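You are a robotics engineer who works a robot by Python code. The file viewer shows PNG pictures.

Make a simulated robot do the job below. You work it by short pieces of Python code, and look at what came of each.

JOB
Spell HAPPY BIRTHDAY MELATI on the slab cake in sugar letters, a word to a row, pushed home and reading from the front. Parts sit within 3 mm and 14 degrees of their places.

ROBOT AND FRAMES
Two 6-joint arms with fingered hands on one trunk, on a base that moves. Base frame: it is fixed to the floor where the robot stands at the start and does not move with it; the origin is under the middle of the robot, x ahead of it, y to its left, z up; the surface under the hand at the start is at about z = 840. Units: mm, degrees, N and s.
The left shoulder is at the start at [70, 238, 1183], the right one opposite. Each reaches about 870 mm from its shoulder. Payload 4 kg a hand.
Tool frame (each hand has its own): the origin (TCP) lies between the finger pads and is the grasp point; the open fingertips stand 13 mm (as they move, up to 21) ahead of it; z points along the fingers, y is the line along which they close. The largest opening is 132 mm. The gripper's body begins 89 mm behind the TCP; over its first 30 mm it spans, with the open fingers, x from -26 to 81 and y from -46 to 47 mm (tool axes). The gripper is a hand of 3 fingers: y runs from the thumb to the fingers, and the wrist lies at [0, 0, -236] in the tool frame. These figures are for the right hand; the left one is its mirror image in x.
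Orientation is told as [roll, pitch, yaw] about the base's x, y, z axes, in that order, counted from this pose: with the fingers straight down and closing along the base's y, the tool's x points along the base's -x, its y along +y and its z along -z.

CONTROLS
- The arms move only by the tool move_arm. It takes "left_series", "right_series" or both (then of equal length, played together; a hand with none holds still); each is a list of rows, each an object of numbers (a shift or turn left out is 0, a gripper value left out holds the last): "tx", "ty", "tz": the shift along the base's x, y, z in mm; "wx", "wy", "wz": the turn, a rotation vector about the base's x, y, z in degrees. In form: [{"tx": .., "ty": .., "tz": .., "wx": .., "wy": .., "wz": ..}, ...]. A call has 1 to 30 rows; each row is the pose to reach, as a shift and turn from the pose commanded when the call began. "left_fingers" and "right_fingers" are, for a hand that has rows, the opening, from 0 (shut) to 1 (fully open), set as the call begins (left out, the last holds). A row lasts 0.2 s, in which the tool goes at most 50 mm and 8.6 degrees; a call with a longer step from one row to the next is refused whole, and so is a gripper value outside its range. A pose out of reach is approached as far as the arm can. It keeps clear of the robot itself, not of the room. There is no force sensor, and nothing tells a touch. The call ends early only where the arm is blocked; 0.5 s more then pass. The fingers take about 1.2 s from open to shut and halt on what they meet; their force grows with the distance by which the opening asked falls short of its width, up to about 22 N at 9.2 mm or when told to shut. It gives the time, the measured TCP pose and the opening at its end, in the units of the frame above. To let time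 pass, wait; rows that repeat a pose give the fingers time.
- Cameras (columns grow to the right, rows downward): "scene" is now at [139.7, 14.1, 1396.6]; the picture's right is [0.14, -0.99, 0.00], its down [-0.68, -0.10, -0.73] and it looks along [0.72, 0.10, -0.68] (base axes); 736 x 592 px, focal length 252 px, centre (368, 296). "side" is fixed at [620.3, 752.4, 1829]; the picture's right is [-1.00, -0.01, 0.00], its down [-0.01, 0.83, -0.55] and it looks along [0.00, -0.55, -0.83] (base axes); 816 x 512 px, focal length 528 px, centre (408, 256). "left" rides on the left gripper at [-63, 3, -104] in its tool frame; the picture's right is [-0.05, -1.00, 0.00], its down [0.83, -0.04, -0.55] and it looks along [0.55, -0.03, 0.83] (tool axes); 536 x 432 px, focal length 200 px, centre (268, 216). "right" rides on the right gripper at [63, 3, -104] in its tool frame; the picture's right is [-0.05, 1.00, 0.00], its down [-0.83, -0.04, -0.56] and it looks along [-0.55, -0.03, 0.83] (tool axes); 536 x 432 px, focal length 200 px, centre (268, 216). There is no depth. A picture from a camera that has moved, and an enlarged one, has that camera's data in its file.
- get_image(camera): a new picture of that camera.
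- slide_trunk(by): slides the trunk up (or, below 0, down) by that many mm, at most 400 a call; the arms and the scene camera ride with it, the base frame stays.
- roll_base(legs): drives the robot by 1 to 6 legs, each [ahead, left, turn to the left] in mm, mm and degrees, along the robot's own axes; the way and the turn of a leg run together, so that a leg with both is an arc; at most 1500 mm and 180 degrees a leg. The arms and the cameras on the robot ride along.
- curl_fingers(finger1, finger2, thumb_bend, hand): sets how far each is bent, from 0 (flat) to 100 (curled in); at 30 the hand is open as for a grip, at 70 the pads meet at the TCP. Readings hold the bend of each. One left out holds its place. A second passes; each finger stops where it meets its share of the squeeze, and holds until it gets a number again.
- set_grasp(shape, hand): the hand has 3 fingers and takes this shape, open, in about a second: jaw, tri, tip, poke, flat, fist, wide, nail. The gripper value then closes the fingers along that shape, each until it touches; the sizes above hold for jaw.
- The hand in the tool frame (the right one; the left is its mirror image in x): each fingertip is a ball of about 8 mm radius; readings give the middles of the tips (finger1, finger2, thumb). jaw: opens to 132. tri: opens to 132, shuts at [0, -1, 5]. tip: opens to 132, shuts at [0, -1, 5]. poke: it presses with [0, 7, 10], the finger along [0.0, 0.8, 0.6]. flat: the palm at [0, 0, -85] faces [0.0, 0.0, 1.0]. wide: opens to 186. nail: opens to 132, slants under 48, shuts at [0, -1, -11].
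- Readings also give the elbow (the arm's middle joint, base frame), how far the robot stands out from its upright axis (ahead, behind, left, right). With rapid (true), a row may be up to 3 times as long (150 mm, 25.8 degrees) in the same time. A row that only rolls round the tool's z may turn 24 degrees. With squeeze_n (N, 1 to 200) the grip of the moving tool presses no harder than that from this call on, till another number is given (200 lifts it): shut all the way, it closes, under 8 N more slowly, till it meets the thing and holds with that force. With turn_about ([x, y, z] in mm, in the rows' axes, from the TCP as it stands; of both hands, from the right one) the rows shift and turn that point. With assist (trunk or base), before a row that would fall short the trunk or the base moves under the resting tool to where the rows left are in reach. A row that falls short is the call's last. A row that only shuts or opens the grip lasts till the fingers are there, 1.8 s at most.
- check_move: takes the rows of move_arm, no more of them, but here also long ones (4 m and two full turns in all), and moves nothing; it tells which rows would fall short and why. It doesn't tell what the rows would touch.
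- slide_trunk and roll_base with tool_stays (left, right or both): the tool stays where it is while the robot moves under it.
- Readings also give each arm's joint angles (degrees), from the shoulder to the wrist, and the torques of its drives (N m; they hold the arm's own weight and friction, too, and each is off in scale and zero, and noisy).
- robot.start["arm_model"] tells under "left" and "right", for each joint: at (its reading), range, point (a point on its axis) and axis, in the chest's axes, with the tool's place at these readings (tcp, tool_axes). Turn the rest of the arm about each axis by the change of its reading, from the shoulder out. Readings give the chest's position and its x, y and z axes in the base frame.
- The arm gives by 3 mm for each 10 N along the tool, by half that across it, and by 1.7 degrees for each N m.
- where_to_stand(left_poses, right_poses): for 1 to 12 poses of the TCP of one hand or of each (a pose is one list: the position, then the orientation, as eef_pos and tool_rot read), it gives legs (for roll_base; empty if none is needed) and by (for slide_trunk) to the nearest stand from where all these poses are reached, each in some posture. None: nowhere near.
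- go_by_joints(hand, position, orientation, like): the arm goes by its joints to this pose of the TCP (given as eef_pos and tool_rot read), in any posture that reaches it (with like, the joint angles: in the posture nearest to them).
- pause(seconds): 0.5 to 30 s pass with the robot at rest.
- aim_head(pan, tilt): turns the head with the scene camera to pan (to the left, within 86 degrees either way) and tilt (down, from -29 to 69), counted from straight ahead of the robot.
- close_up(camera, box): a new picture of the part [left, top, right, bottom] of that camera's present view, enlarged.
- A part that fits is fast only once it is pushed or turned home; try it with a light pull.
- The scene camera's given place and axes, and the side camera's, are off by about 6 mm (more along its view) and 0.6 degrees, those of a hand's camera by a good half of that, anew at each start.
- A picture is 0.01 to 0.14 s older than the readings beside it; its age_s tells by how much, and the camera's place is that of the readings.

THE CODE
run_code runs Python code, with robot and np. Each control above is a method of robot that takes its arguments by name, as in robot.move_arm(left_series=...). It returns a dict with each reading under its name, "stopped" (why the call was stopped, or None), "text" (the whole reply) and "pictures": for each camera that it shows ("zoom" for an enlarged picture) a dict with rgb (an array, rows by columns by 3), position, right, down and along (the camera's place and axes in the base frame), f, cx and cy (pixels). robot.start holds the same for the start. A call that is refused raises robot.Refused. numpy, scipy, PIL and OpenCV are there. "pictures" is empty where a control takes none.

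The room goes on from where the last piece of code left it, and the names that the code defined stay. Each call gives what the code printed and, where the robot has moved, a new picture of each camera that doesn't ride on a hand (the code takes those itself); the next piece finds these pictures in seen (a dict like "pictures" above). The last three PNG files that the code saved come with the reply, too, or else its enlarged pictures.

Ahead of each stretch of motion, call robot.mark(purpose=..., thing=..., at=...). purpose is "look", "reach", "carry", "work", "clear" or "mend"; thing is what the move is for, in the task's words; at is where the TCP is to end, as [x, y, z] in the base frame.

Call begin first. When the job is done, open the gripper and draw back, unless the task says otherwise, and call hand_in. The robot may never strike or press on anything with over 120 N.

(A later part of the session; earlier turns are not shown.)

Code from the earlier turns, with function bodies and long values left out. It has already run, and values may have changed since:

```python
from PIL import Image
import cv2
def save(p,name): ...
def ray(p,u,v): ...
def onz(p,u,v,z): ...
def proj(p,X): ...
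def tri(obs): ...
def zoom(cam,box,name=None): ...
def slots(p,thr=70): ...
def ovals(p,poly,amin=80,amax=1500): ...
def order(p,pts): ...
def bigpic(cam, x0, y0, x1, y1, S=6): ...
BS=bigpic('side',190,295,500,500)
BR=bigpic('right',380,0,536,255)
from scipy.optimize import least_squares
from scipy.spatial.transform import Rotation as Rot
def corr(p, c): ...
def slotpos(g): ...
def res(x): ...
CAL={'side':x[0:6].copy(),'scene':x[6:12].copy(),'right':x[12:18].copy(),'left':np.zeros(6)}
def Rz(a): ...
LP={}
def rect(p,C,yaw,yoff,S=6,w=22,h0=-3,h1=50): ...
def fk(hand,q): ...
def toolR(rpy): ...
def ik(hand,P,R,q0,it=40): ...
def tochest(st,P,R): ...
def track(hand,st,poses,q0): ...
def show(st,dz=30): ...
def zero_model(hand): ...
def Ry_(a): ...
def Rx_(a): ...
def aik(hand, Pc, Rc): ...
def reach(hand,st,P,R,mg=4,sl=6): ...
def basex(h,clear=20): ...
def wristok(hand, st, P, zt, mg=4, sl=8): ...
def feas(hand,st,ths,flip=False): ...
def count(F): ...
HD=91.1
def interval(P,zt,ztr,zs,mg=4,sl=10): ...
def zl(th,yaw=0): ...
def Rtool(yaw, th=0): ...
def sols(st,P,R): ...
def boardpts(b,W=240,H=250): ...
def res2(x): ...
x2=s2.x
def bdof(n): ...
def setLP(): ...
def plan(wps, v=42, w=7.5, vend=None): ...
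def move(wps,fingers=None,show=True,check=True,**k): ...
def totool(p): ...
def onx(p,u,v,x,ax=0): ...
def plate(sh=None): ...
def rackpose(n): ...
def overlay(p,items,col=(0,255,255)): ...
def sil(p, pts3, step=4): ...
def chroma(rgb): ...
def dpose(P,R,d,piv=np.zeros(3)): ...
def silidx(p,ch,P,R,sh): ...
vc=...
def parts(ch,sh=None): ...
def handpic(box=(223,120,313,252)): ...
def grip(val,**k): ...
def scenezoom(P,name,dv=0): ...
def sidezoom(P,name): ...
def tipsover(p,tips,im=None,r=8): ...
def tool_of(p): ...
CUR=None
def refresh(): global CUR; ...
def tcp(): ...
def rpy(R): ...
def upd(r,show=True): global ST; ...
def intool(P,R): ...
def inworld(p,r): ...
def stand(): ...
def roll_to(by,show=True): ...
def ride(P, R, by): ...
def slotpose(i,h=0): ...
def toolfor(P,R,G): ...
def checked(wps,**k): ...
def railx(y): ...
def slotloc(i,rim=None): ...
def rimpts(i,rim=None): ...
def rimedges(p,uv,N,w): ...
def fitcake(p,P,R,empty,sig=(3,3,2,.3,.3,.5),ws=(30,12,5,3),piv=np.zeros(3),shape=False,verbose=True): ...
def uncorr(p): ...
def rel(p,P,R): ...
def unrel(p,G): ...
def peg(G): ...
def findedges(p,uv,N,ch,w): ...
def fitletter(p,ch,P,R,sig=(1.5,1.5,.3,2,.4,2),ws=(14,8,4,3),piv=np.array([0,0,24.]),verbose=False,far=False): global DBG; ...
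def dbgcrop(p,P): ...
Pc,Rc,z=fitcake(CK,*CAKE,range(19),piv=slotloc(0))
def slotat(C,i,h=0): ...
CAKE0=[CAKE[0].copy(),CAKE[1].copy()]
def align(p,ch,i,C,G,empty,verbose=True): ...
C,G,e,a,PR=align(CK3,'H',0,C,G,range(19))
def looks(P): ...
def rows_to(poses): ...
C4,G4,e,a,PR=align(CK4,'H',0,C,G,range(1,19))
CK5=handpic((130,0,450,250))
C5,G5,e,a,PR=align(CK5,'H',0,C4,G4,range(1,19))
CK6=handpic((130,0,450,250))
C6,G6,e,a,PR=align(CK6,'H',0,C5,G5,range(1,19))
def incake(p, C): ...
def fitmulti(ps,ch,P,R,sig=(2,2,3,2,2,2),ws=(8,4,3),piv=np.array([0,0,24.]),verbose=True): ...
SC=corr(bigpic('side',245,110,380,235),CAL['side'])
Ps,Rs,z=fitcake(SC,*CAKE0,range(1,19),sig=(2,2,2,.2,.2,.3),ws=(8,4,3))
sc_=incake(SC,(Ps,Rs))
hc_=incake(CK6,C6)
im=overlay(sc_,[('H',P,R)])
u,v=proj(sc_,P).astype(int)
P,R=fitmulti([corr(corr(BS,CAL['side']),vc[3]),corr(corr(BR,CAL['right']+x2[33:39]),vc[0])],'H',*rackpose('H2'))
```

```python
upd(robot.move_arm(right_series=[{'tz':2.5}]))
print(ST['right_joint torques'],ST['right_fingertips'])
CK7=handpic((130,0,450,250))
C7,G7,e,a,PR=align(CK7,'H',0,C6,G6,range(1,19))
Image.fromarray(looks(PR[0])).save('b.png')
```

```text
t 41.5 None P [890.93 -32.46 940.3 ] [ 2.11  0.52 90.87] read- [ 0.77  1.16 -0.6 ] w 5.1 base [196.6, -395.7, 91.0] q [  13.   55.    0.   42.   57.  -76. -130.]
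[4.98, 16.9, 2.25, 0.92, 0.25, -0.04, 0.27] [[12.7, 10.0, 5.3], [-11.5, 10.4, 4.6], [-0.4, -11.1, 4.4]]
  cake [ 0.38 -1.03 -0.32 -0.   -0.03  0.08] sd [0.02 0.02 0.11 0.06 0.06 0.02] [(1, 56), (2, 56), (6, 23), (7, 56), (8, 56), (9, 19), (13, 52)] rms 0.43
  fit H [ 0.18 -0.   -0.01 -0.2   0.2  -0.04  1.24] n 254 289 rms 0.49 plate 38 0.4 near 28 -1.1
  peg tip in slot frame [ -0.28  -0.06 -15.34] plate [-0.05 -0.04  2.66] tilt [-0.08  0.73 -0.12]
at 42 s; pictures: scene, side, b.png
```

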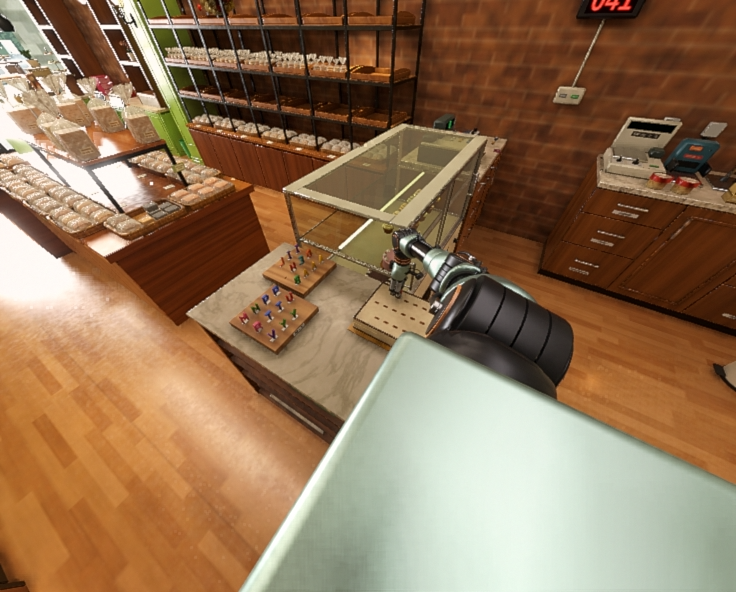

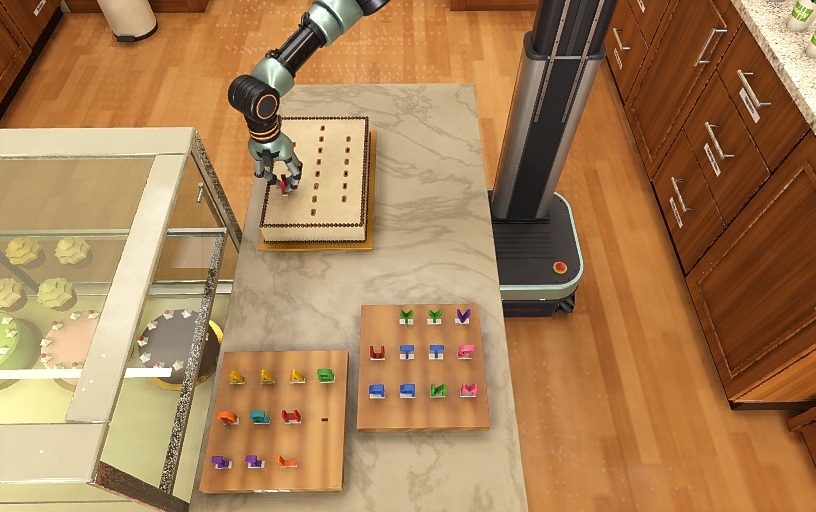

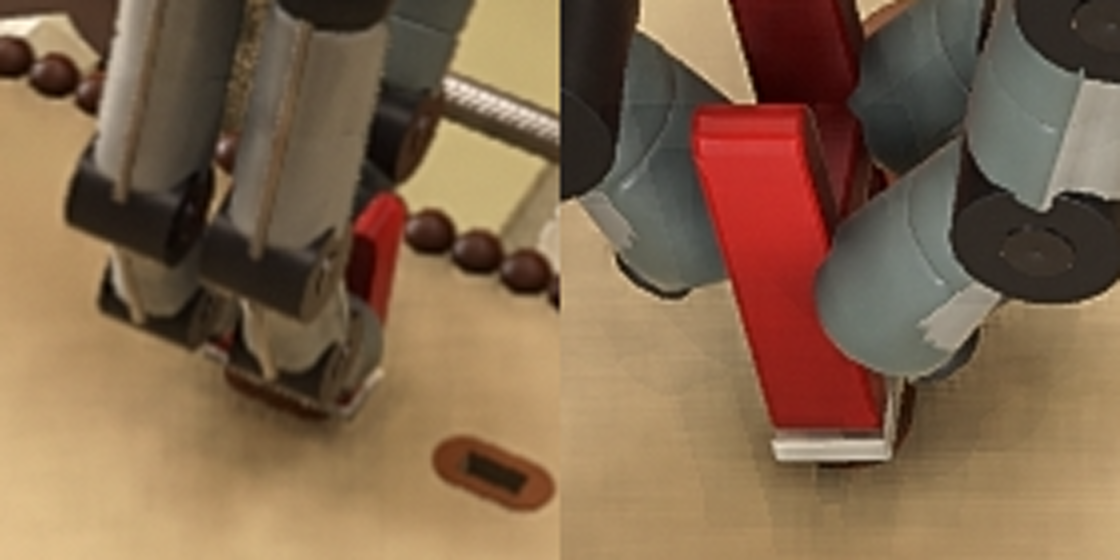

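```python
upd(robot.move_arm(right_series=[{'tz':-4},{'tz':-7.5},{'tz':-9.5}]))
print(ST['right_joint torques'],ST['right_fingertips'])
CK8=handpic((130,0,450,250))
C8,G8,e,a,PR=align(CK8,'H',0,C7,G7,range(1,19))
Image.fromarray(looks(PR[0])).save('a.png')
upd(robot.move_arm(right_series=[{'tz':5},{'tz':8.5}]))
print(ST['right_joint torques'],ST['right_fingertips'])
CK9=handpic((130,0,450,250))
C9,G9,e,a,PR=align(CK9,'H',0,C8,G8,range(1,19))
Image.fromarray(looks(PR[0])).save('b.png')
```

```text
t 42.4 None P [890.78 -32.98 935.48] [ 1.98  0.53 90.86] read- [-0.18  1.88 -1.08] w 5.1 base [196.6, -395.7, 90.9] q [  15.   54.    0.   39.   56.  -76. -131.]
[4.53, 12.38, 2.19, 0.16, 0.26, 0.2, 0.21] [[12.7, 10.0, 5.3], [-11.5, 10.4, 4.6], [-0.4, -11.1, 4.4]]
  cake [ 1.3  -0.23 -0.05  0.01 -0.04 -0.  ] sd [0.02 0.02 0.11 0.06 0.06 0.02] [(1, 56), (2, 56), (6, 20), (7, 56), (8, 56), (9, 15), (13, 36)] rms 0.44
  fit H [ 0.17  0.    0.03 -0.    0.01  0.02  1.27] n 257 289 rms 0.47 plate 38 0.1 near 27 -0.7
  peg tip in slot frame [ -0.91   0.11 -20.08] plate [-0.67  0.1  -2.08] tilt [ 0.04  0.77 -0.11]
t 43.2 None P [890.3  -31.76 938.7 ] [ 2.17  0.52 90.89] read- [ 0.1   0.66 -0.9 ] w 5.1 base [196.6, -395.6, 91.0] q [  13.   55.    0.   42.   57.  -76. -130.]
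[6.17, 15.93, 2.28, 1.33, 0.15, 0.0, 0.22] [[12.7, 10.0, 5.3], [-11.5, 10.4, 4.6], [-0.4, -11.1, 4.4]]
  cake [-1.7  -0.14 -0.12 -0.02  0.06  0.02] sd [0.02 0.02 0.11 0.06 0.06 0.02] [(1, 56), (2, 56), (6, 22), (7, 56), (8, 56), (9, 18), (13, 48)] rms 0.44
  fit H [ 0.04 -0.01 -0.01  0.16  0.14 -0.03  1.17] n 256 289 rms 0.48 plate 38 0.5 near 28 -1.0
  peg tip in slot frame [ -0.49  -0.24 -16.74] plate [-0.22 -0.25  1.25] tilt [ 0.04  0.87 -0.14]
at 43 s; pictures: scene, side, a.png, b.png
```

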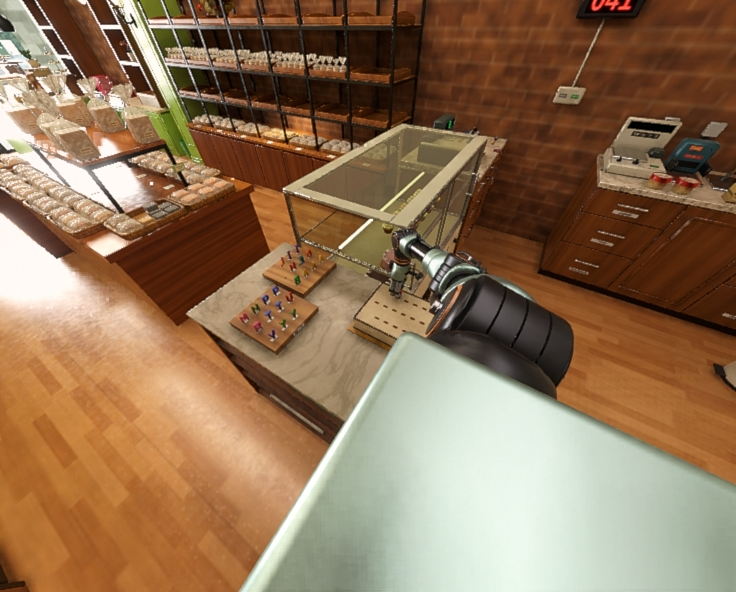

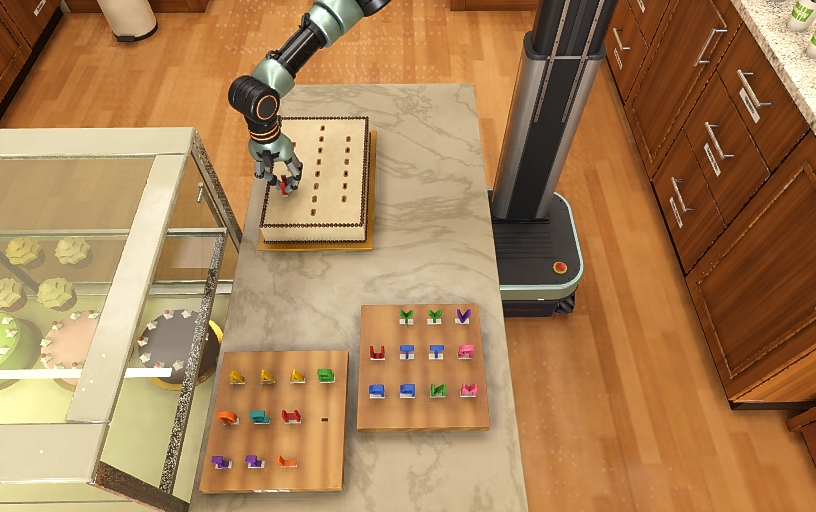

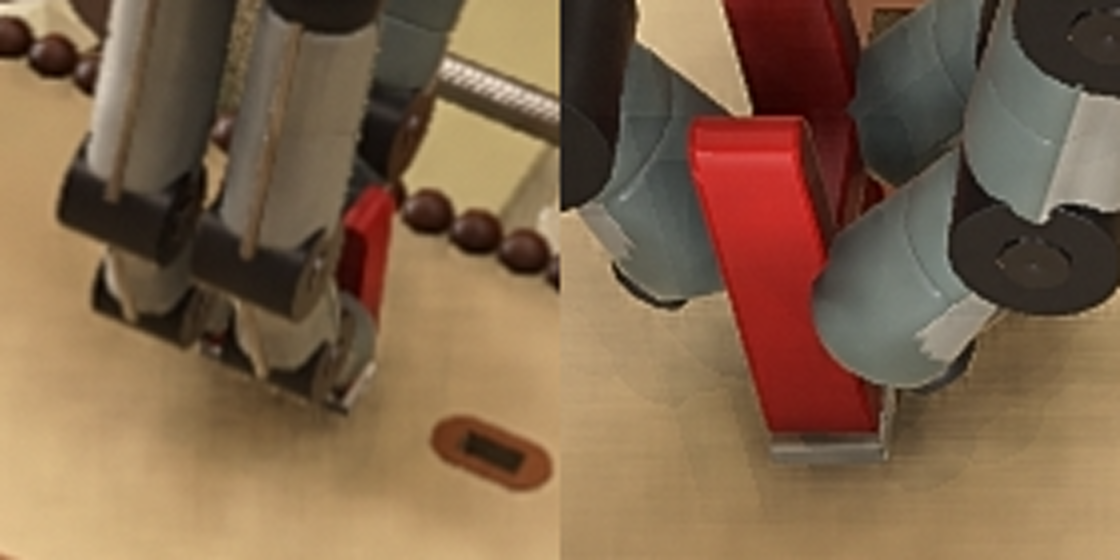

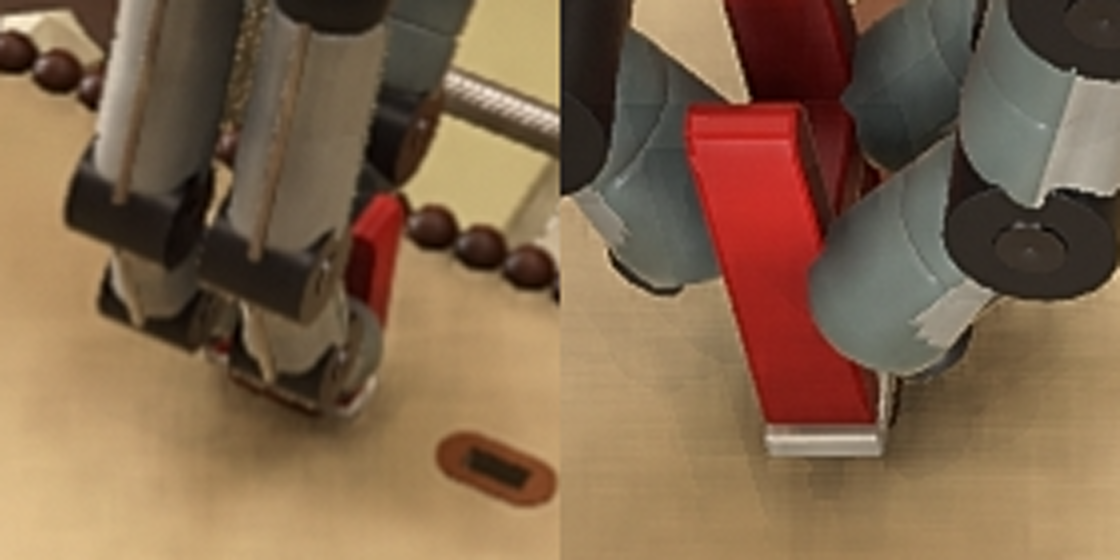

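```python
import re,ast
upd(robot.move_arm(right_series=[{'tz':-3},{'tz':-5.5}]))
def cmdtips():
    out=[]
    for s in (-.4,-.2,0,.2,.4):
        r=robot.check_move(right_series=[dict(tx=s,ty=s,tz=s)]);t=r['text']
        out.append(np.array(ast.literal_eval(re.search(r'base frame\): (\[\[.*?\]\])',t).group(1)))-s)
    return np.mean(out,0)
def cmdpos():
    R=tcp()[1];return (cmdtips()-np.array(ST['right_fingertips'])@R.T).mean(0)
print('cmd',cmdpos(),'cam',tcp()[0])
CKa=handpic((130,0,450,250))
Ca,Ga_,e,a,PR=align(CKa,'H',0,C9,G9,range(1,19))
allC=[(Pc,Rc),C,C4,C5,C6,C7,C8,C9,Ca]
for c in allC: print(c[0]+c[1]@slotloc(0),np.degrees(Rot.from_matrix(c[1]@Rz(90)).as_rotvec()))
```

```text
t 43.9 None P [890.82 -31.87 935.23] [ 2.05  0.58 90.89] read- [-0.22  0.67 -1.13] w 5.1 base [196.6, -395.7, 90.9] q [  15.   54.    0.   40.   56.  -76. -131.]
cmd [890.6  -30.57 932.98] cam [890.82 -31.87 935.23]
  cake [ 0.5   0.25 -0.39  0.05 -0.08 -0.01] sd [0.02 0.02 0.11 0.06 0.06 0.02] [(1, 56), (2, 56), (6, 20), (7, 56), (8, 56), (9, 16), (13, 38)] rms 0.44
  fit H [0.01 0.03 0.05 0.04 0.01 0.01 1.08] n 250 289 rms 0.46 plate 38 0.1 near 18 -0.9
  peg tip in slot frame [ -0.86   0.16 -19.78] plate [-0.57  0.11 -1.78] tilt [ 0.14  0.9  -0.12]
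[891.51 -29.42 909.58] [-0.18  0.18  0.8 ]
[892.13 -32.01 909.29] [-0.1   0.14  0.71]
[892.7  -31.08 909.89] [-0.1   0.15  0.71]
[892.21 -30.3  909.88] [-0.1   0.08  0.81]
[892.91 -31.09 911.27] [-0.12  0.07  0.69]
[891.88 -31.48 910.95] [-0.15  0.08  0.77]
[891.67 -32.78 910.9 ] [-0.19  0.07  0.77]
[891.5  -31.08 910.78] [-0.13  0.1   0.79]
[891.76 -31.58 910.39] [-0.2   0.05  0.79]
at 44 s; pictures: scene, side, 369_zoom.png, 370_zoom.png, 371_zoom.png
```

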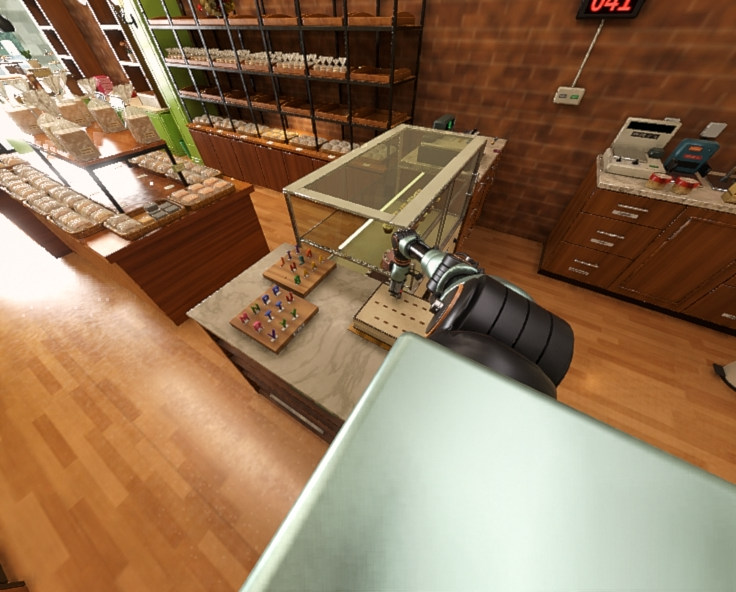

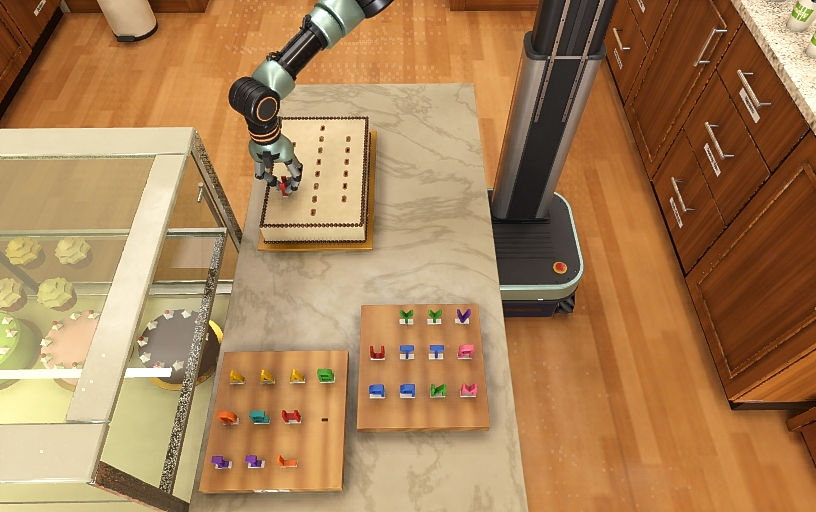

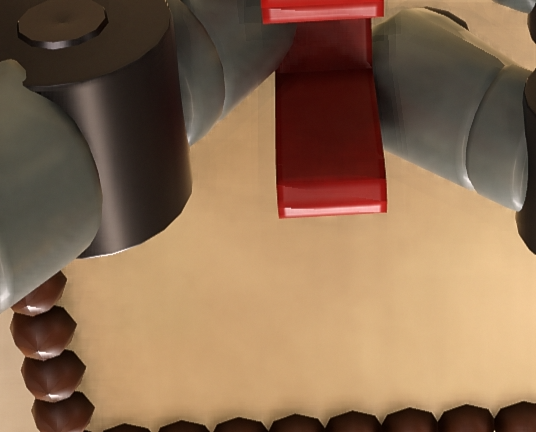

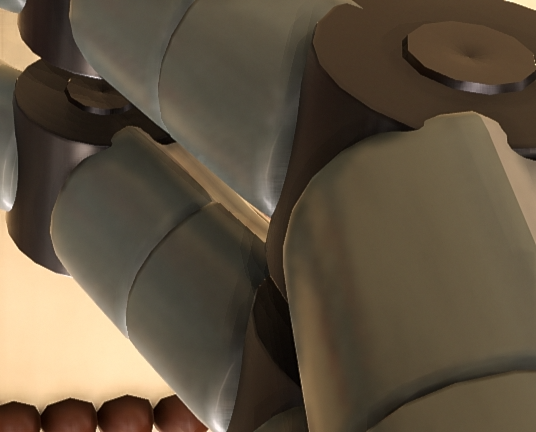

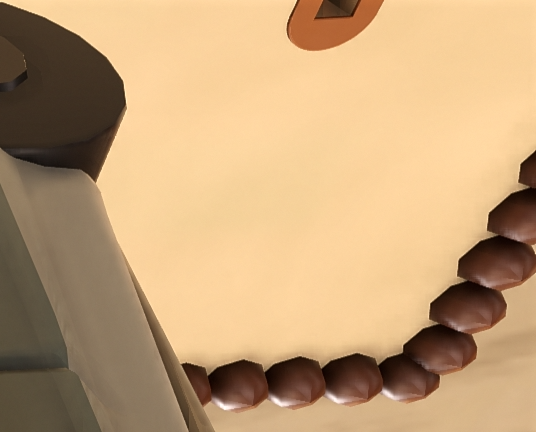

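```python
CAKE=[np.array([892.0,-31.2,910.3])-Rz(0.77-90)@slotloc(0),Rz(0.77-90)]
PLACED={0:'H'};TAKEN={'H2'}
def bestby(poses,near):
    ztr=ST['chest position'][2];ok=[]
    PP=np.array([P+[dx,dy,0] for P,R in poses for dx in(-5,5) for dy in(-5,5)]);Z=np.array([R[:,2] for P,R in poses for _ in range(4)])
    for by in range(-900,400,5):
        if wristok('right',(railx(by),by,HD,ztr),PP,Z,3,9)[0].all(): ok.append(by)
    if not ok: print('NO STAND');return None
    segs=np.split(np.array(ok),np.where(np.diff(ok)>5)[0]+1);c=[]
    for s in segs:
        m=min(20,(s[-1]-s[0])/2);c.append((abs(np.clip(near,s[0]+m,s[-1]-m)-near)+(200 if s[-1]-s[0]<15 else 0),float(np.clip(near,s[0]+m,s[-1]-m)),(int(s[0]),int(s[-1]))))
    c.sort();print('  stand',c[0][1:]);return c[0][1]
# grip spot on each letter: (across, height) of the thumb's contact
SPOT={'H':(0,23.6),'A':(0,15.2),'P':(-1.2,22.0),'R':(-1.5,23.1),'B':(-1.5,23.6),'M':(0,22),'Y':(0,34),'T':(0,41),'I':(0,41),'E':(0,41),'D':(0,39.5),'L':(0,9)}
def grasppose(n,th,P=None,R=None):
    P0,R0_=rackpose(n);P=P0 if P is None else P;R=R0_ if R is None else R;u,h=SPOT[n[0]];Rt=Rtool(bdof(n)[3],th)
    return P+R@[u,0,h]-Rt@[0,-0.6,4.8],Rt
def setcmd():
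    # steer the next move from the commanded pose instead of the noisy reading
    global CUR
    c=cmdpos();print('  cmd-cam',c-CUR[0]);CUR=(c,CUR[1])
def leave_to(n,th,zh=985,opening=0.24):
    Pg,Rg=grasppose(n,th);Ph=Pg.copy();Ph[2]=max(zh,Pg[2]+60)
    by=bestby([(Pg-[0,0,3],Rg),((Pg+Ph)/2,Rg),(Ph,Rg)],stand()[1])
    setcmd();P0,R0_=tcp();Pr,Rr=ride(Ph,Rg,by);up=P0.copy();up[2]=max(910.3+45+19,P0[2]+25);up2=up+[0,0,8]
    rows=[{'tz':0},{'tz':1}]+plan([(up,R0_),(up2+(Pr-up2)*.08,R0_),(Pr,Rr)],v=38)
    t=robot.check_move(right_series=rows)['text']
    if 'every row is in reach' not in t: print(t);raise SystemExit
    robot.mark(purpose='clear',thing='letter '+PLACED[max(PLACED,key=list(PLACED).index)],at=[float(v) for v in Pr])
    upd(robot.move_arm(right_series=rows,right_fingers=opening))
    robot.mark(purpose='reach',thing='letter '+n[0],at=[float(v) for v in Pg])
    r=roll_to(by)
    if r['stopped']: raise SystemExit
def hoverfit(n):
    p=handpic((200,90,336,226));P,R,d=fitletter(p,n[0],*rackpose(n),sig=(3,3,.5,.3,.3,.5),ws=(30,14,8,4,3),verbose=True,far=True)
    print('  seen-map',P-LP[n]);return p,P,R
leave_to('A3',0)
p,P,R=hoverfit('A3');print('cmd-cam',cmdpos()-tcp()[0])
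Image.fromarray(overlay(p,[('A',P,R)])).save('a.png')
```

```text
stand (-15.0, (-35, 40))
  cmd-cam [-0.23  1.3  -2.25]
t 48.7 None P [829.37  11.77 985.03] [-0.13  0.16  1.29] read- [-1.17  1.63  0.37] w 30.9 base [196.6, -395.7, 91.0] q [  6.  57.   0.  66.  58. -83. -21.]
t 51.9 None P [820.58 395.01 985.48] [-0.07  0.21  1.23] read- [-1.18 -0.71 -0.58] w 30.9 base [184.4, -16.1, 90.8] q [  6.  57.   0.  66.  58. -83. -21.]
  fit A [-0.5   0.07  0.01  0.03  0.03 -0.02  0.12] n 143 143 rms 0.51 plate 25 0.1 near 18 2.5
  seen-map [ 0.51 -0.07  0.01]
cmd-cam [ 0.01 -0.36  0.17]
at 52 s; pictures: scene, side, a.png
```

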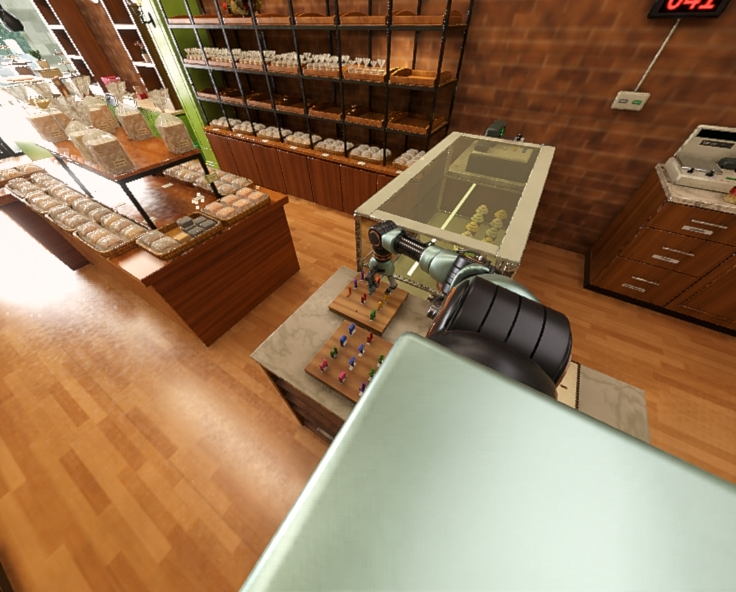

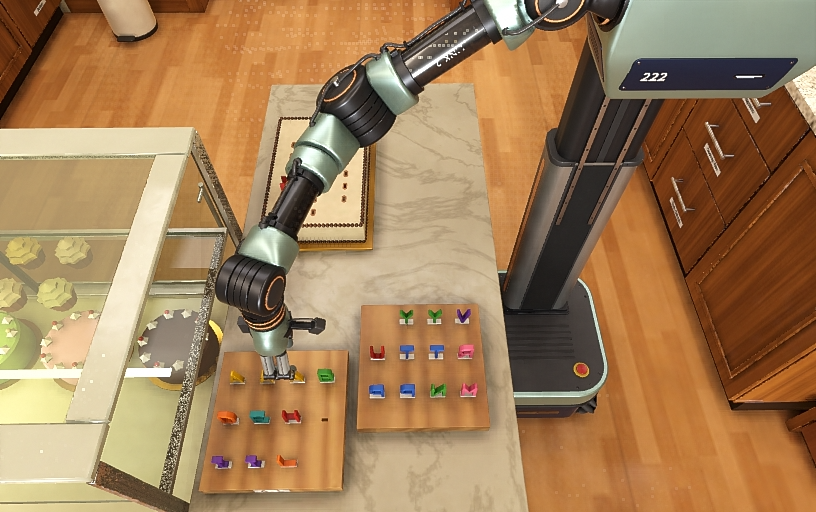

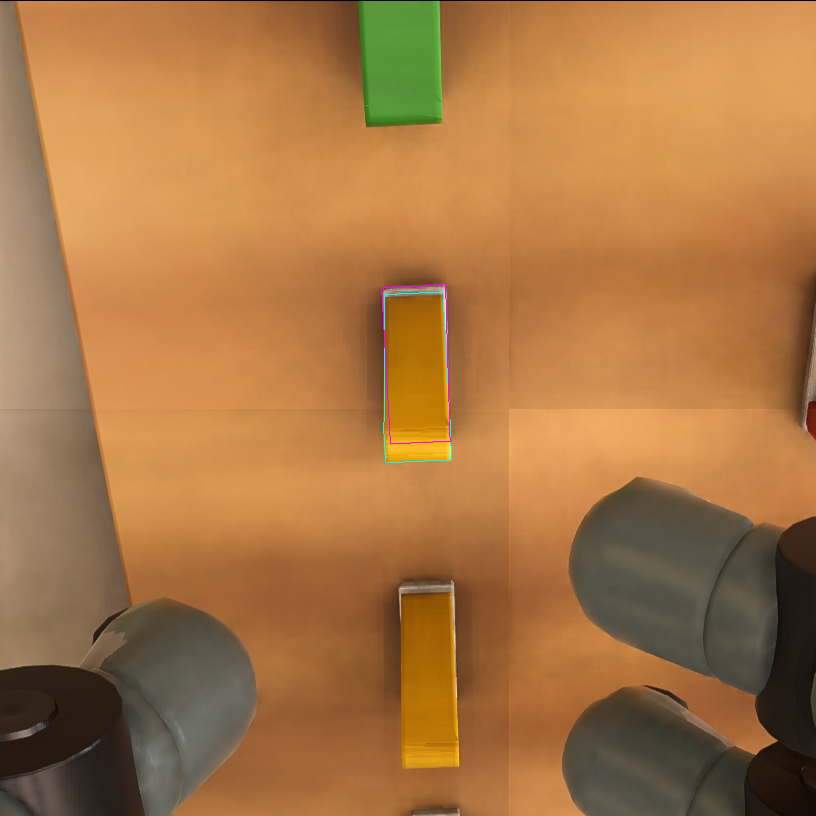

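```python
def descend_grasp(n,th,P,R):
    global CUR,GA,HPo
    c=cmdpos();cam=tcp()[0];disc=(c-cam)+(P-LP[n]);print('  disc',disc)
    k=np.where(abs(disc)>1.5,0.8,0.5);k[2]=1
    Pg,Rg=grasppose(n,th,P=P-k*disc,R=rackpose(n)[1])
    move([(Pg+[0,0,30],Rg),(Pg,Rg)],v=30)
    c=cmdpos();cam=tcp()[0];HPo=handpic((223,110,313,246))
    P0,R0_=rackpose(n);P0=P0+0.7*(cam-c)     # take most of the reading's noise out of the height
    P,R,d=fitletter(HPo,n[0],P0,R0_,sig=(2,2,.3,.3,.3,.5),verbose=True);GA=rel(HPo,P,R)
    u,h=SPOT[n[0]];e=GA[0]+GA[1]@[u,0,h]-[0,-0.6,4.8];print('  spot off in tool',e,'cmd-cam',c-cam)
    return e
def close(n):
    global GB,HPc
    upd(robot.move_arm(right_series=[{}],right_fingers=0));print('  tips',ST['right_fingertips'])
    HPc=handpic((223,110,313,246));P,R,d=fitletter(HPc,n[0],*unrel(HPc,GA),verbose=True);GB=rel(HPc,P,R)
    return dbgcrop(HPc,P)
e=descend_grasp('A3',0,P,R);i1=dbgcrop(HPo,unrel(HPo,GA)[0])
if abs(e).max()<2: i2=close('A3');Image.fromarray(np.hstack([i1,i2])).save('a.png')
```

```text
disc [ 0.52 -0.43  0.17]
t 53.3 None P [819.83 395.97 890.54] [ 0.03 -0.04  1.38] read- [ 0.57 -0.97 -1.34] w 30.9 base [184.4, -16.2, 90.8] q [ 16.  45.   0.  44.  45. -73. -33.]
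  fit A [-1.04  0.01 -0.01 -0.03  0.04  0.01  1.19] n 248 250 rms 0.49 plate 39 0.4 near 30 -2.9
  spot off in tool [-1.07  0.03  0.42] cmd-cam [ 1.09 -0.53 -1.31]
t 55.1 None P [820.63 395.02 889.32] [0.19 0.06 1.34] read- [0.37 0.18 0.28] w 6.1 base [184.4, -16.2, 90.8] q [ 16.  45.   0.  44.  45. -73. -32.]
  tips [[12.2, 10.9, 5.2], [-12.2, 10.0, 5.2], [0.2, -10.6, 2.9]]
  fit A [-0.83 -0.85  0.    2.95  0.13  0.98  1.74] n 212 250 rms 0.52 plate 40 0.3 near 29 -2.3
at 55 s; pictures: scene, side, a.png
```

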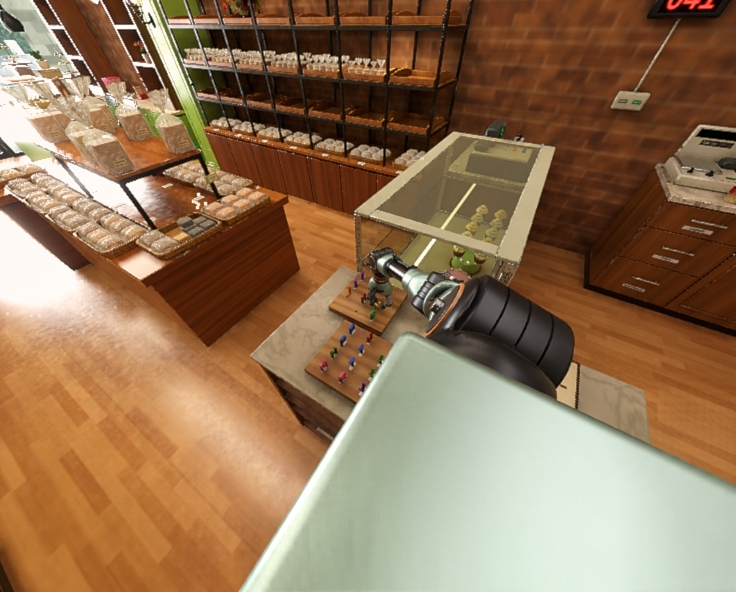

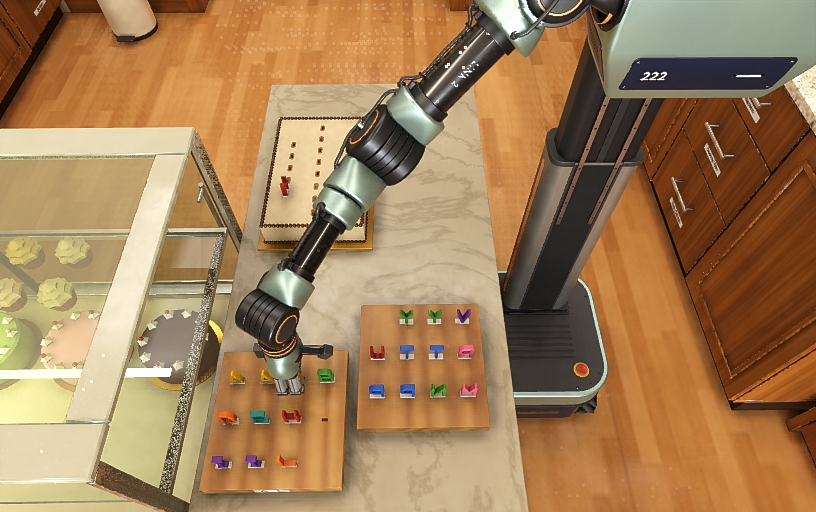

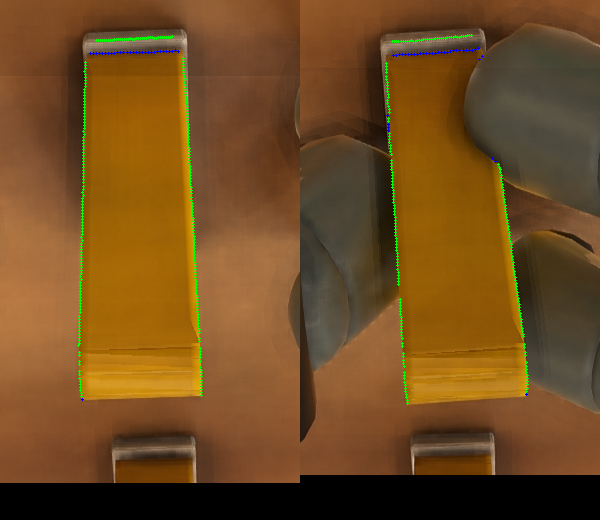

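```python
def carry_to(n,i,hov=75):
    global G
    G=GB;Pf,Rf=toolfor(*slotat(CAKE,i,0),G);Ph,Rh=toolfor(*slotat(CAKE,i,hov),G)
    by=bestby([(Pf-[0,0,6],Rf),((Pf+Ph)/2,Rf),(Ph,Rh)],stand()[1])
    setcmd();P0,R0_=tcp();Pr,Rr=ride(Ph,Rh,by);up=P0+[0,0,68];up2=P0+[0,0,78]
    rows=[{'tz':7},{'tz':20}]+plan([(up,R0_),(up2+(Pr-up2)*.08,R0_),(Pr,Rr)],v=38)[1:]
    t=robot.check_move(right_series=rows)['text']
    if 'every row is in reach' not in t: print(t);raise SystemExit
    robot.mark(purpose='carry',thing='letter '+n[0],at=[float(v) for v in Pf])
    upd(robot.move_arm(right_series=rows));TAKEN.add(n)
    if ST['right_gripper_width']<2.5: print('EMPTY?');raise SystemExit
    r=roll_to(by)
    if r['stopped']: raise SystemExit
def empties(): return [j for j in range(19) if j not in PLACED]
def align(p,ch,i,C,G,empty,verbose=True,wide=False):
    Pc,Rc,z=fitcake(p,*C,empty,sig=(2,2,1,.15,.15,.2),piv=slotloc(i),verbose=verbose)
    u,h=SPOT[ch]
    P,R,d=fitletter(p,ch,*unrel(p,G),verbose=verbose,piv=np.array([u,0,h]),**(dict(sig=(1.5,1.5,.3,5,.4,4),ws=(30,20,12,6,4,3)) if wide else {}));G=rel(p,P,R)
    S=Pc+Rc@slotloc(i);e=Rc.T@(P+R@[0,0,-18]-S);a=np.degrees(Rot.from_matrix(Rc.T@R).as_rotvec())
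    print('  peg tip in slot frame',e,'plate',Rc.T@(P-S),'tilt',a)
    return (Pc,Rc),G,e,a,(P,R)
carry_to('A3',1)
CK=handpic((130,0,450,250));C,G,e,a,PR=align(CK,'A',1,CAKE,G,empties(),wide=True);print('cmd-cam',cmdpos()-tcp()[0],ST['right_fingertips'])
Image.fromarray(dbgcrop(CK,PR[0])).save('a.png')
```

```text
stand (-422.5, (-435, -410))
  cmd-cam [-0.08  1.07 -0.17]
t 58.8 None P [ 883.72  332.46 1006.33] [ 2.82 -0.15 90.13] read- [-1.42 -0.06  0.07] w 6.0 base [184.4, -16.2, 90.8] q [  -5.   69.    0.   59.   77.  -76. -120.]
t 62.0 None P [ 892.34  -79.14 1005.47] [ 2.87 -0.09 89.95] read- [1.46 0.44 1.33] w 6.2 base [195.7, -425.7, 90.5] q [  -5.   69.    0.   59.   77.  -76. -120.]
  cake [-0.05 -1.29 -0.76 -0.19 -0.1  -0.05] sd [0.02 0.02 0.1  0.04 0.03 0.01] [(1, 43), (2, 56), (3, 56), (4, 35), (7, 25), (8, 56), (9, 56), (10, 56), (13, 28), (14, 56), (15, 56), (16, 56), (17, 56)] rms 0.31
  fit A [ 0.04  0.54 -0.    1.25  0.1  -0.73  1.42] n 219 251 rms 0.55 plate 40 0.4 near 30 -2.8
  peg tip in slot frame [ 8.    2.05 57.52] plate [ 8.14  1.56 75.51] tilt [ 1.53  0.44 -0.6 ]
cmd-cam [0.95 2.8  0.02] [[13.1, 10.0, 5.1], [-12.1, 10.1, 4.8], [0.4, -9.9, 3.9]]
at 62 s; pictures: scene, side, a.png
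```

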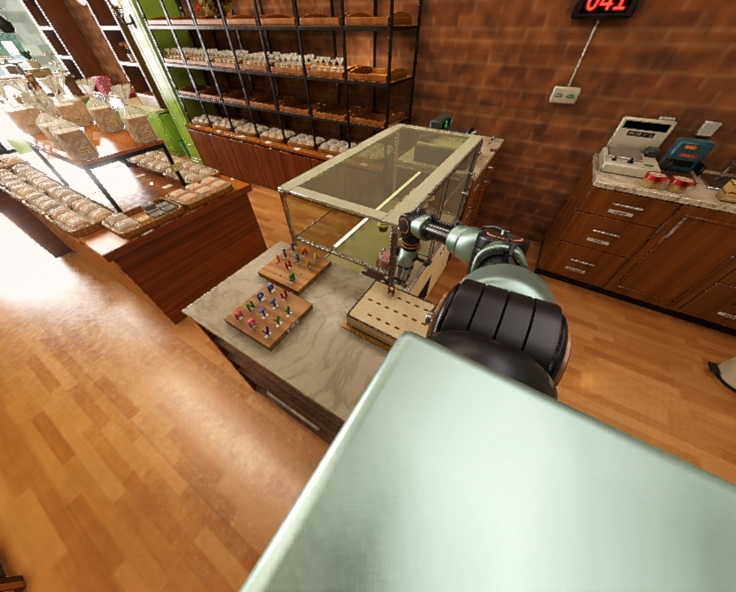

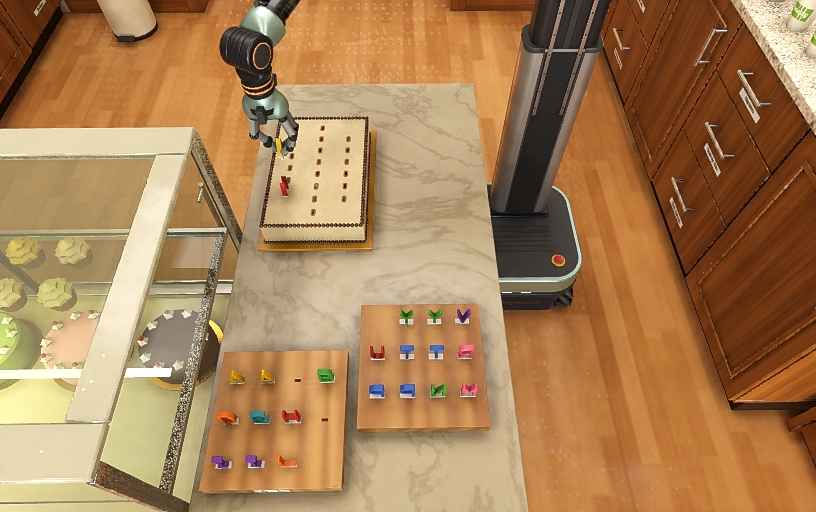

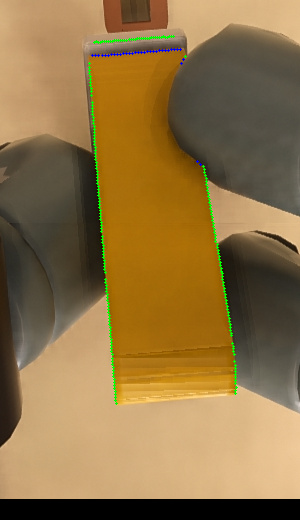

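```python
ERR=[]
def lower(n,i,h=23):
    global C,G,e,a,PR,CK
    c=cmdpos();cam=tcp()[0];seen=slotat(C,i)[0]-slotat(CAKE,i)[0];disc=(c-cam)+seen;print('  disc',disc)
    k=np.where(abs(disc)>1.5,0.9,0.6)
    Pt,Rt=toolfor(*slotat(C,i,h),G);Pt=Pt-k*disc
    move([(Pt+[0,0,26],Rt),(Pt,Rt)],v=24)
    CK=handpic((130,0,450,250));C,G,e,a,PR=align(CK,n[0],i,CAKE,G,empties())
    c=cmdpos();print('  disc now',(c-tcp()[0])+slotat(C,i)[0]-slotat(CAKE,i)[0])
def insert(n,i,push=-4):
    global C,G,e,a,PR,CK
    h0=(C[1].T@(PR[0]-slotat(C,i)[0]))[2]
    robot.mark(purpose='work',thing='letter '+n[0],at=[float(v) for v in toolfor(*slotat(CAKE,i,0),G)[0]])
    hs=[min(h0,21.5),17.5,12,6,1,push]
    upd(robot.move_arm(right_series=rows_to([toolfor(*slotat(C,i,h),G) for h in hs])));print('  torques',ST['right_joint torques'])
    CK=handpic((130,0,450,250));C,G2_,e,a,PR=align(CK,n[0],i,CAKE,G,[j for j in empties() if j!=i])
    print('  slip',G2_[0]-G[0]);G=G2_
    ok=e[2]<-18.3 and abs(e[:2]).max()<1.6 and abs(a).max()<4
    if ok: PLACED[i]=n[0]
    print('  SEATED' if ok else '  NOT SEATED');return ok
lower('A3',1);im=[looks(PR[0])]
if abs(e[:2]).max()<1.5: insert('A3',1);im.append(looks(PR[0]))
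Image.fromarray(cv2.resize(np.hstack(im),None,fx=.6,fy=.6,interpolation=cv2.INTER_AREA)).save('a.png')
```

```text
disc [-0.34  2.83 -0.73]
t 63.3 None P [892.28 -73.56 953.51] [ 4.26  0.5  90.54] read- [ 0.62  1.06 -1.61] w 6.2 base [195.7, -425.7, 90.5] q [   9.   58.    0.   45.   63.  -78. -129.]
  cake [ 0.82 -0.19 -0.13 -0.07 -0.18  0.03] sd [0.02 0.02 0.09 0.04 0.04 0.01] [(1, 24), (2, 56), (3, 56), (7, 26), (8, 56), (9, 56), (10, 32), (13, 34), (14, 56), (15, 50)] rms 0.44
  fit A [ 0.07  0.12 -0.01  0.09  0.11 -0.05  1.31] n 219 251 rms 0.53 plate 40 0.3 near 30 -2.4
  peg tip in slot frame [1.86 0.36 4.89] plate [ 1.87  0.33 22.89] tilt [ 0.1   0.05 -0.14]
  disc now [-0.33  1.95 -0.18]
at 63 s; pictures: scene, side, a.png
```

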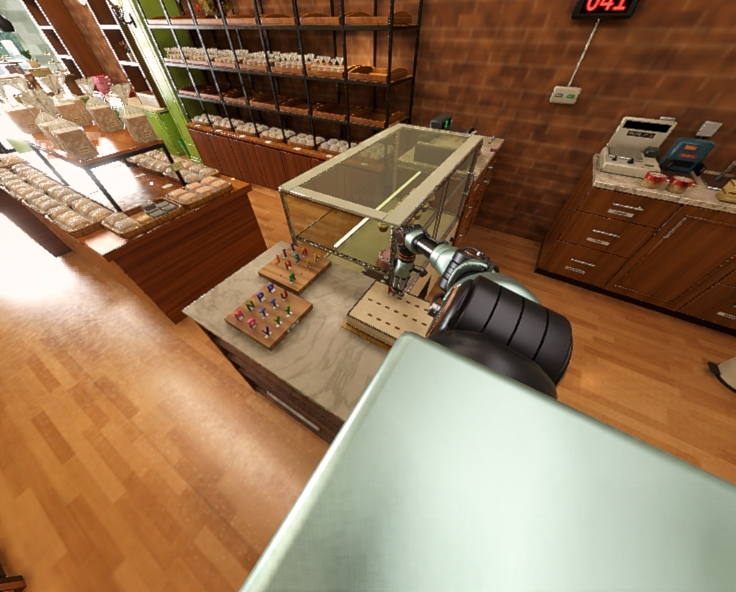

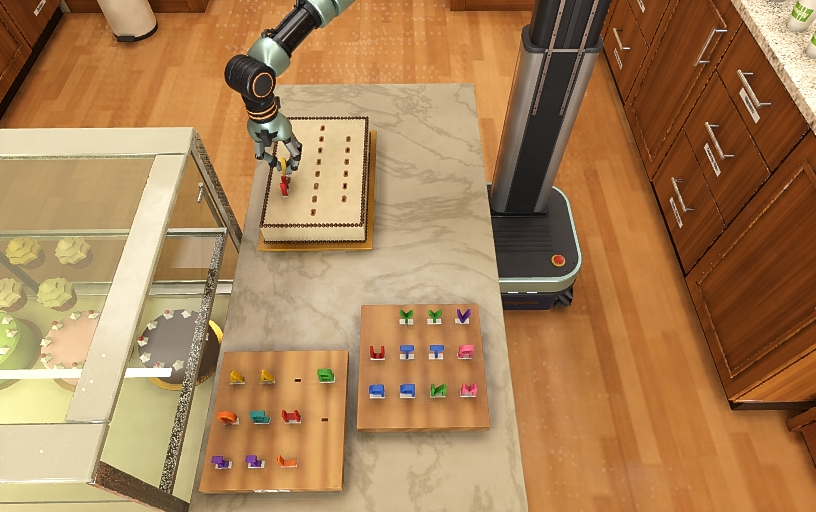

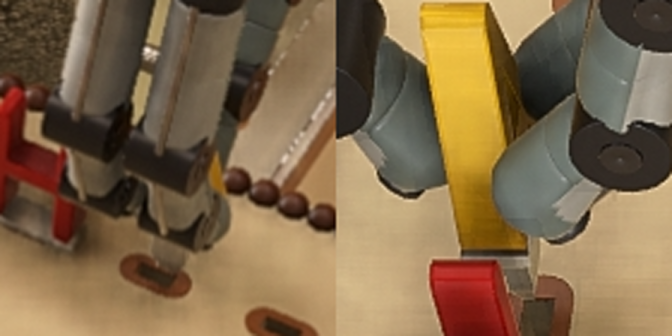

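```python
OFF={1:np.array([-0.3,1.5,-0.2]),-1:np.zeros(3)}
def sgnof(n): return 1 if n[0]<='L' else -1
def lower(n,i,h=23):
    global C,G,e,a,PR,CK
    c=cmdpos();cam=tcp()[0];seen=slotat(C,i)[0]-slotat(CAKE,i)[0];disc=(c-cam)+seen;print('  disc',disc)
    dd=disc-OFF[sgnof(n)];k=np.where(abs(dd)>1.5,0.85,0.6)
    Pt,Rt=toolfor(*slotat(C,i,h),G);Pt=Pt-k*dd
    move([(Pt+[0,0,26],Rt),(Pt,Rt)],v=24)
    CK=handpic((130,0,450,250));C,G,e,a,PR=align(CK,n[0],i,CAKE,G,empties())
    c=cmdpos();d=(c-tcp()[0])+slotat(C,i)[0]-slotat(CAKE,i)[0];print('  disc now',d);OFF[sgnof(n)]=.6*OFF[sgnof(n)]+.4*d
ok=insert('A3',1)
Image.fromarray(cv2.resize(looks(PR[0]),None,fx=.6,fy=.6,interpolation=cv2.INTER_AREA)).save('a.png')
```

```text
t 64.8 None P [891.49 -70.16 928.1 ] [ 4.18  0.23 90.57] read- [-1.19  1.56  0.2 ] w 6.2 base [195.7, -425.7, 90.5] q [  15.   54.    0.   37.   58.  -76. -133.]
  torques [5.4, 14.46, 1.83, 0.71, 0.11, 0.02, 0.22]
  cake [-0.36 -0.45 -0.26 -0.   -0.06  0.06] sd [0.02 0.02 0.1  0.06 0.05 0.01] [(2, 56), (3, 56), (7, 15), (8, 56), (9, 56), (10, 14), (13, 47), (14, 35)] rms 0.52
  fit A [-0.34 -0.03  0.   -0.04  0.12  0.05  1.58] n 218 250 rms 0.52 plate 40 0.4 near 30 -2.1
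  peg tip in slot frame [ -1.01  -0.12 -20.37] plate [-0.91 -0.14 -2.37] tilt [ 0.07  0.33 -0.09]
  slip [-0.37  0.04 -0.  ]
  SEATED
at 65 s; pictures: scene, side, a.png
```

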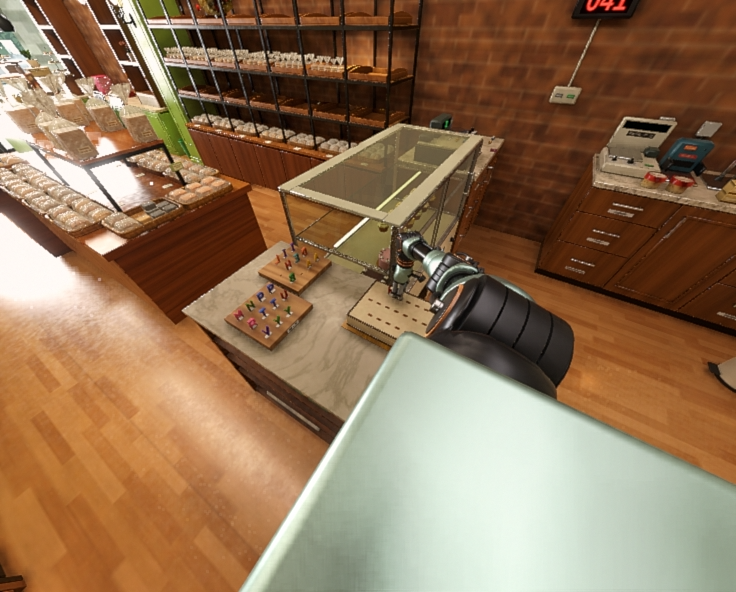

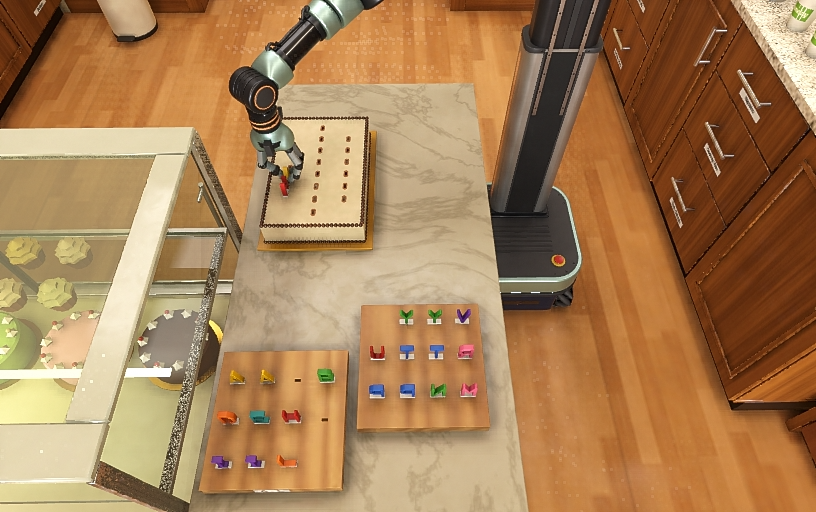

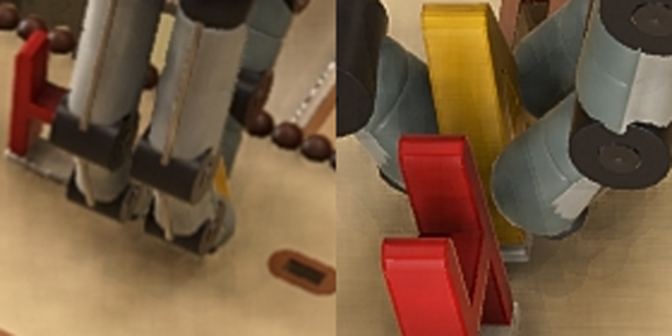

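```python
def fetch(n,th=0,**k):
    global IMS
    leave_to(n,th,**k)
    p,P,R=hoverfit(n)
    if abs(P-LP[n]).max()>4.5: Image.fromarray(overlay(p,[(n[0],P,R)])).save('a.png');print('LOOK');return False
    e=descend_grasp(n,th,P,R);IMS=[dbgcrop(HPo,unrel(HPo,GA)[0])]
    ok=abs(e).max()<2.2
    if ok: IMS.append(close(n))
    Image.fromarray(np.hstack(IMS)).save('a.png');return ok
def deliver(n,i):
    global C,G,e,a,PR,CK
    carry_to(n,i)
    CK=handpic((130,0,450,250));C,G,e,a,PR=align(CK,n[0],i,CAKE,G,empties(),wide=True);im=[dbgcrop(CK,PR[0])];ok=False
    if abs(a).max()<5 and abs(e[:2]).max()<16:
        lower(n,i);im.append(dbgcrop(CK,PR[0]))
        if abs(e[0])<2.3 and abs(e[1])<1.5 and abs(a).max()<2: ok=insert(n,i)
    lk=looks(PR[0]);im.append(cv2.resize(lk,(1040,520),interpolation=cv2.INTER_AREA))
    Image.fromarray(cv2.resize(np.hstack(im),None,fx=.65,fy=.65,interpolation=cv2.INTER_AREA)).save('a.png');return ok
fetch('P1')
```

```text
stand (-110.0, (-130, 75))
  cmd-cam [ 0.3   1.15 -1.43]
t 69.5 None P [677.63 100.71 985.83] [-0.22  0.17  0.83] read- [-0.73 -0.11  0.07] w 32.7 base [195.7, -425.7, 90.5] q [ 25.  32.   0.  67.  29. -96. -12.]
t 71.6 None P [665.42 423.67 984.84] [-0.04  0.24  1.42] read- [ 0.88  1.93 -0.84] w 32.7 base [188.3, -112.5, 91.4] q [ 25.  33.   0.  68.  30. -96. -12.]
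  fit P [-0.16 -0.72  0.1  -0.03  0.11 -0.06  0.51] n 143 170 rms 0.24 plate 25 -0.0 near 0 None
  seen-map [-0.19 -0.74  0.1 ]
  disc [ 0.46 -1.44  0.06]
t 72.9 None P [666.57 422.73 897.15] [ 0.07 -0.23  1.36] read- [ 1.83 -0.03 -0.95] w 32.7 base [188.3, -112.2, 91.4] q [ 28.  27.   0.  49.  24. -81. -18.]
  fit P [ 1.93 -0.1  -0.03  0.06 -0.14 -0.06  0.95] n 228 265 rms 0.36 plate 38 -0.0 near 1 -1.9
  spot off in tool [-2.19  0.65  0.41] cmd-cam [ 1.59 -0.04 -1.09]
t 75.4 None P [666.92 423.23 896.26] [-0.04 -0.14  1.38] read- [ 1.58 -0.13  0.34] w 7.4 base [188.3, -112.3, 91.4] q [ 28.  27.   0.  48.  24. -80. -18.]
  tips [[12.7, 9.0, 4.4], [-12.0, 9.6, 5.3], [0.0, -10.6, 3.1]]
  fit P [-0.27 -0.7   0.    0.21  0.01 -0.04  0.18] n 3 266 rms 0.34 plate 38 -0.0 near 2 -3.0
at 75 s; pictures: scene, side, a.png
```

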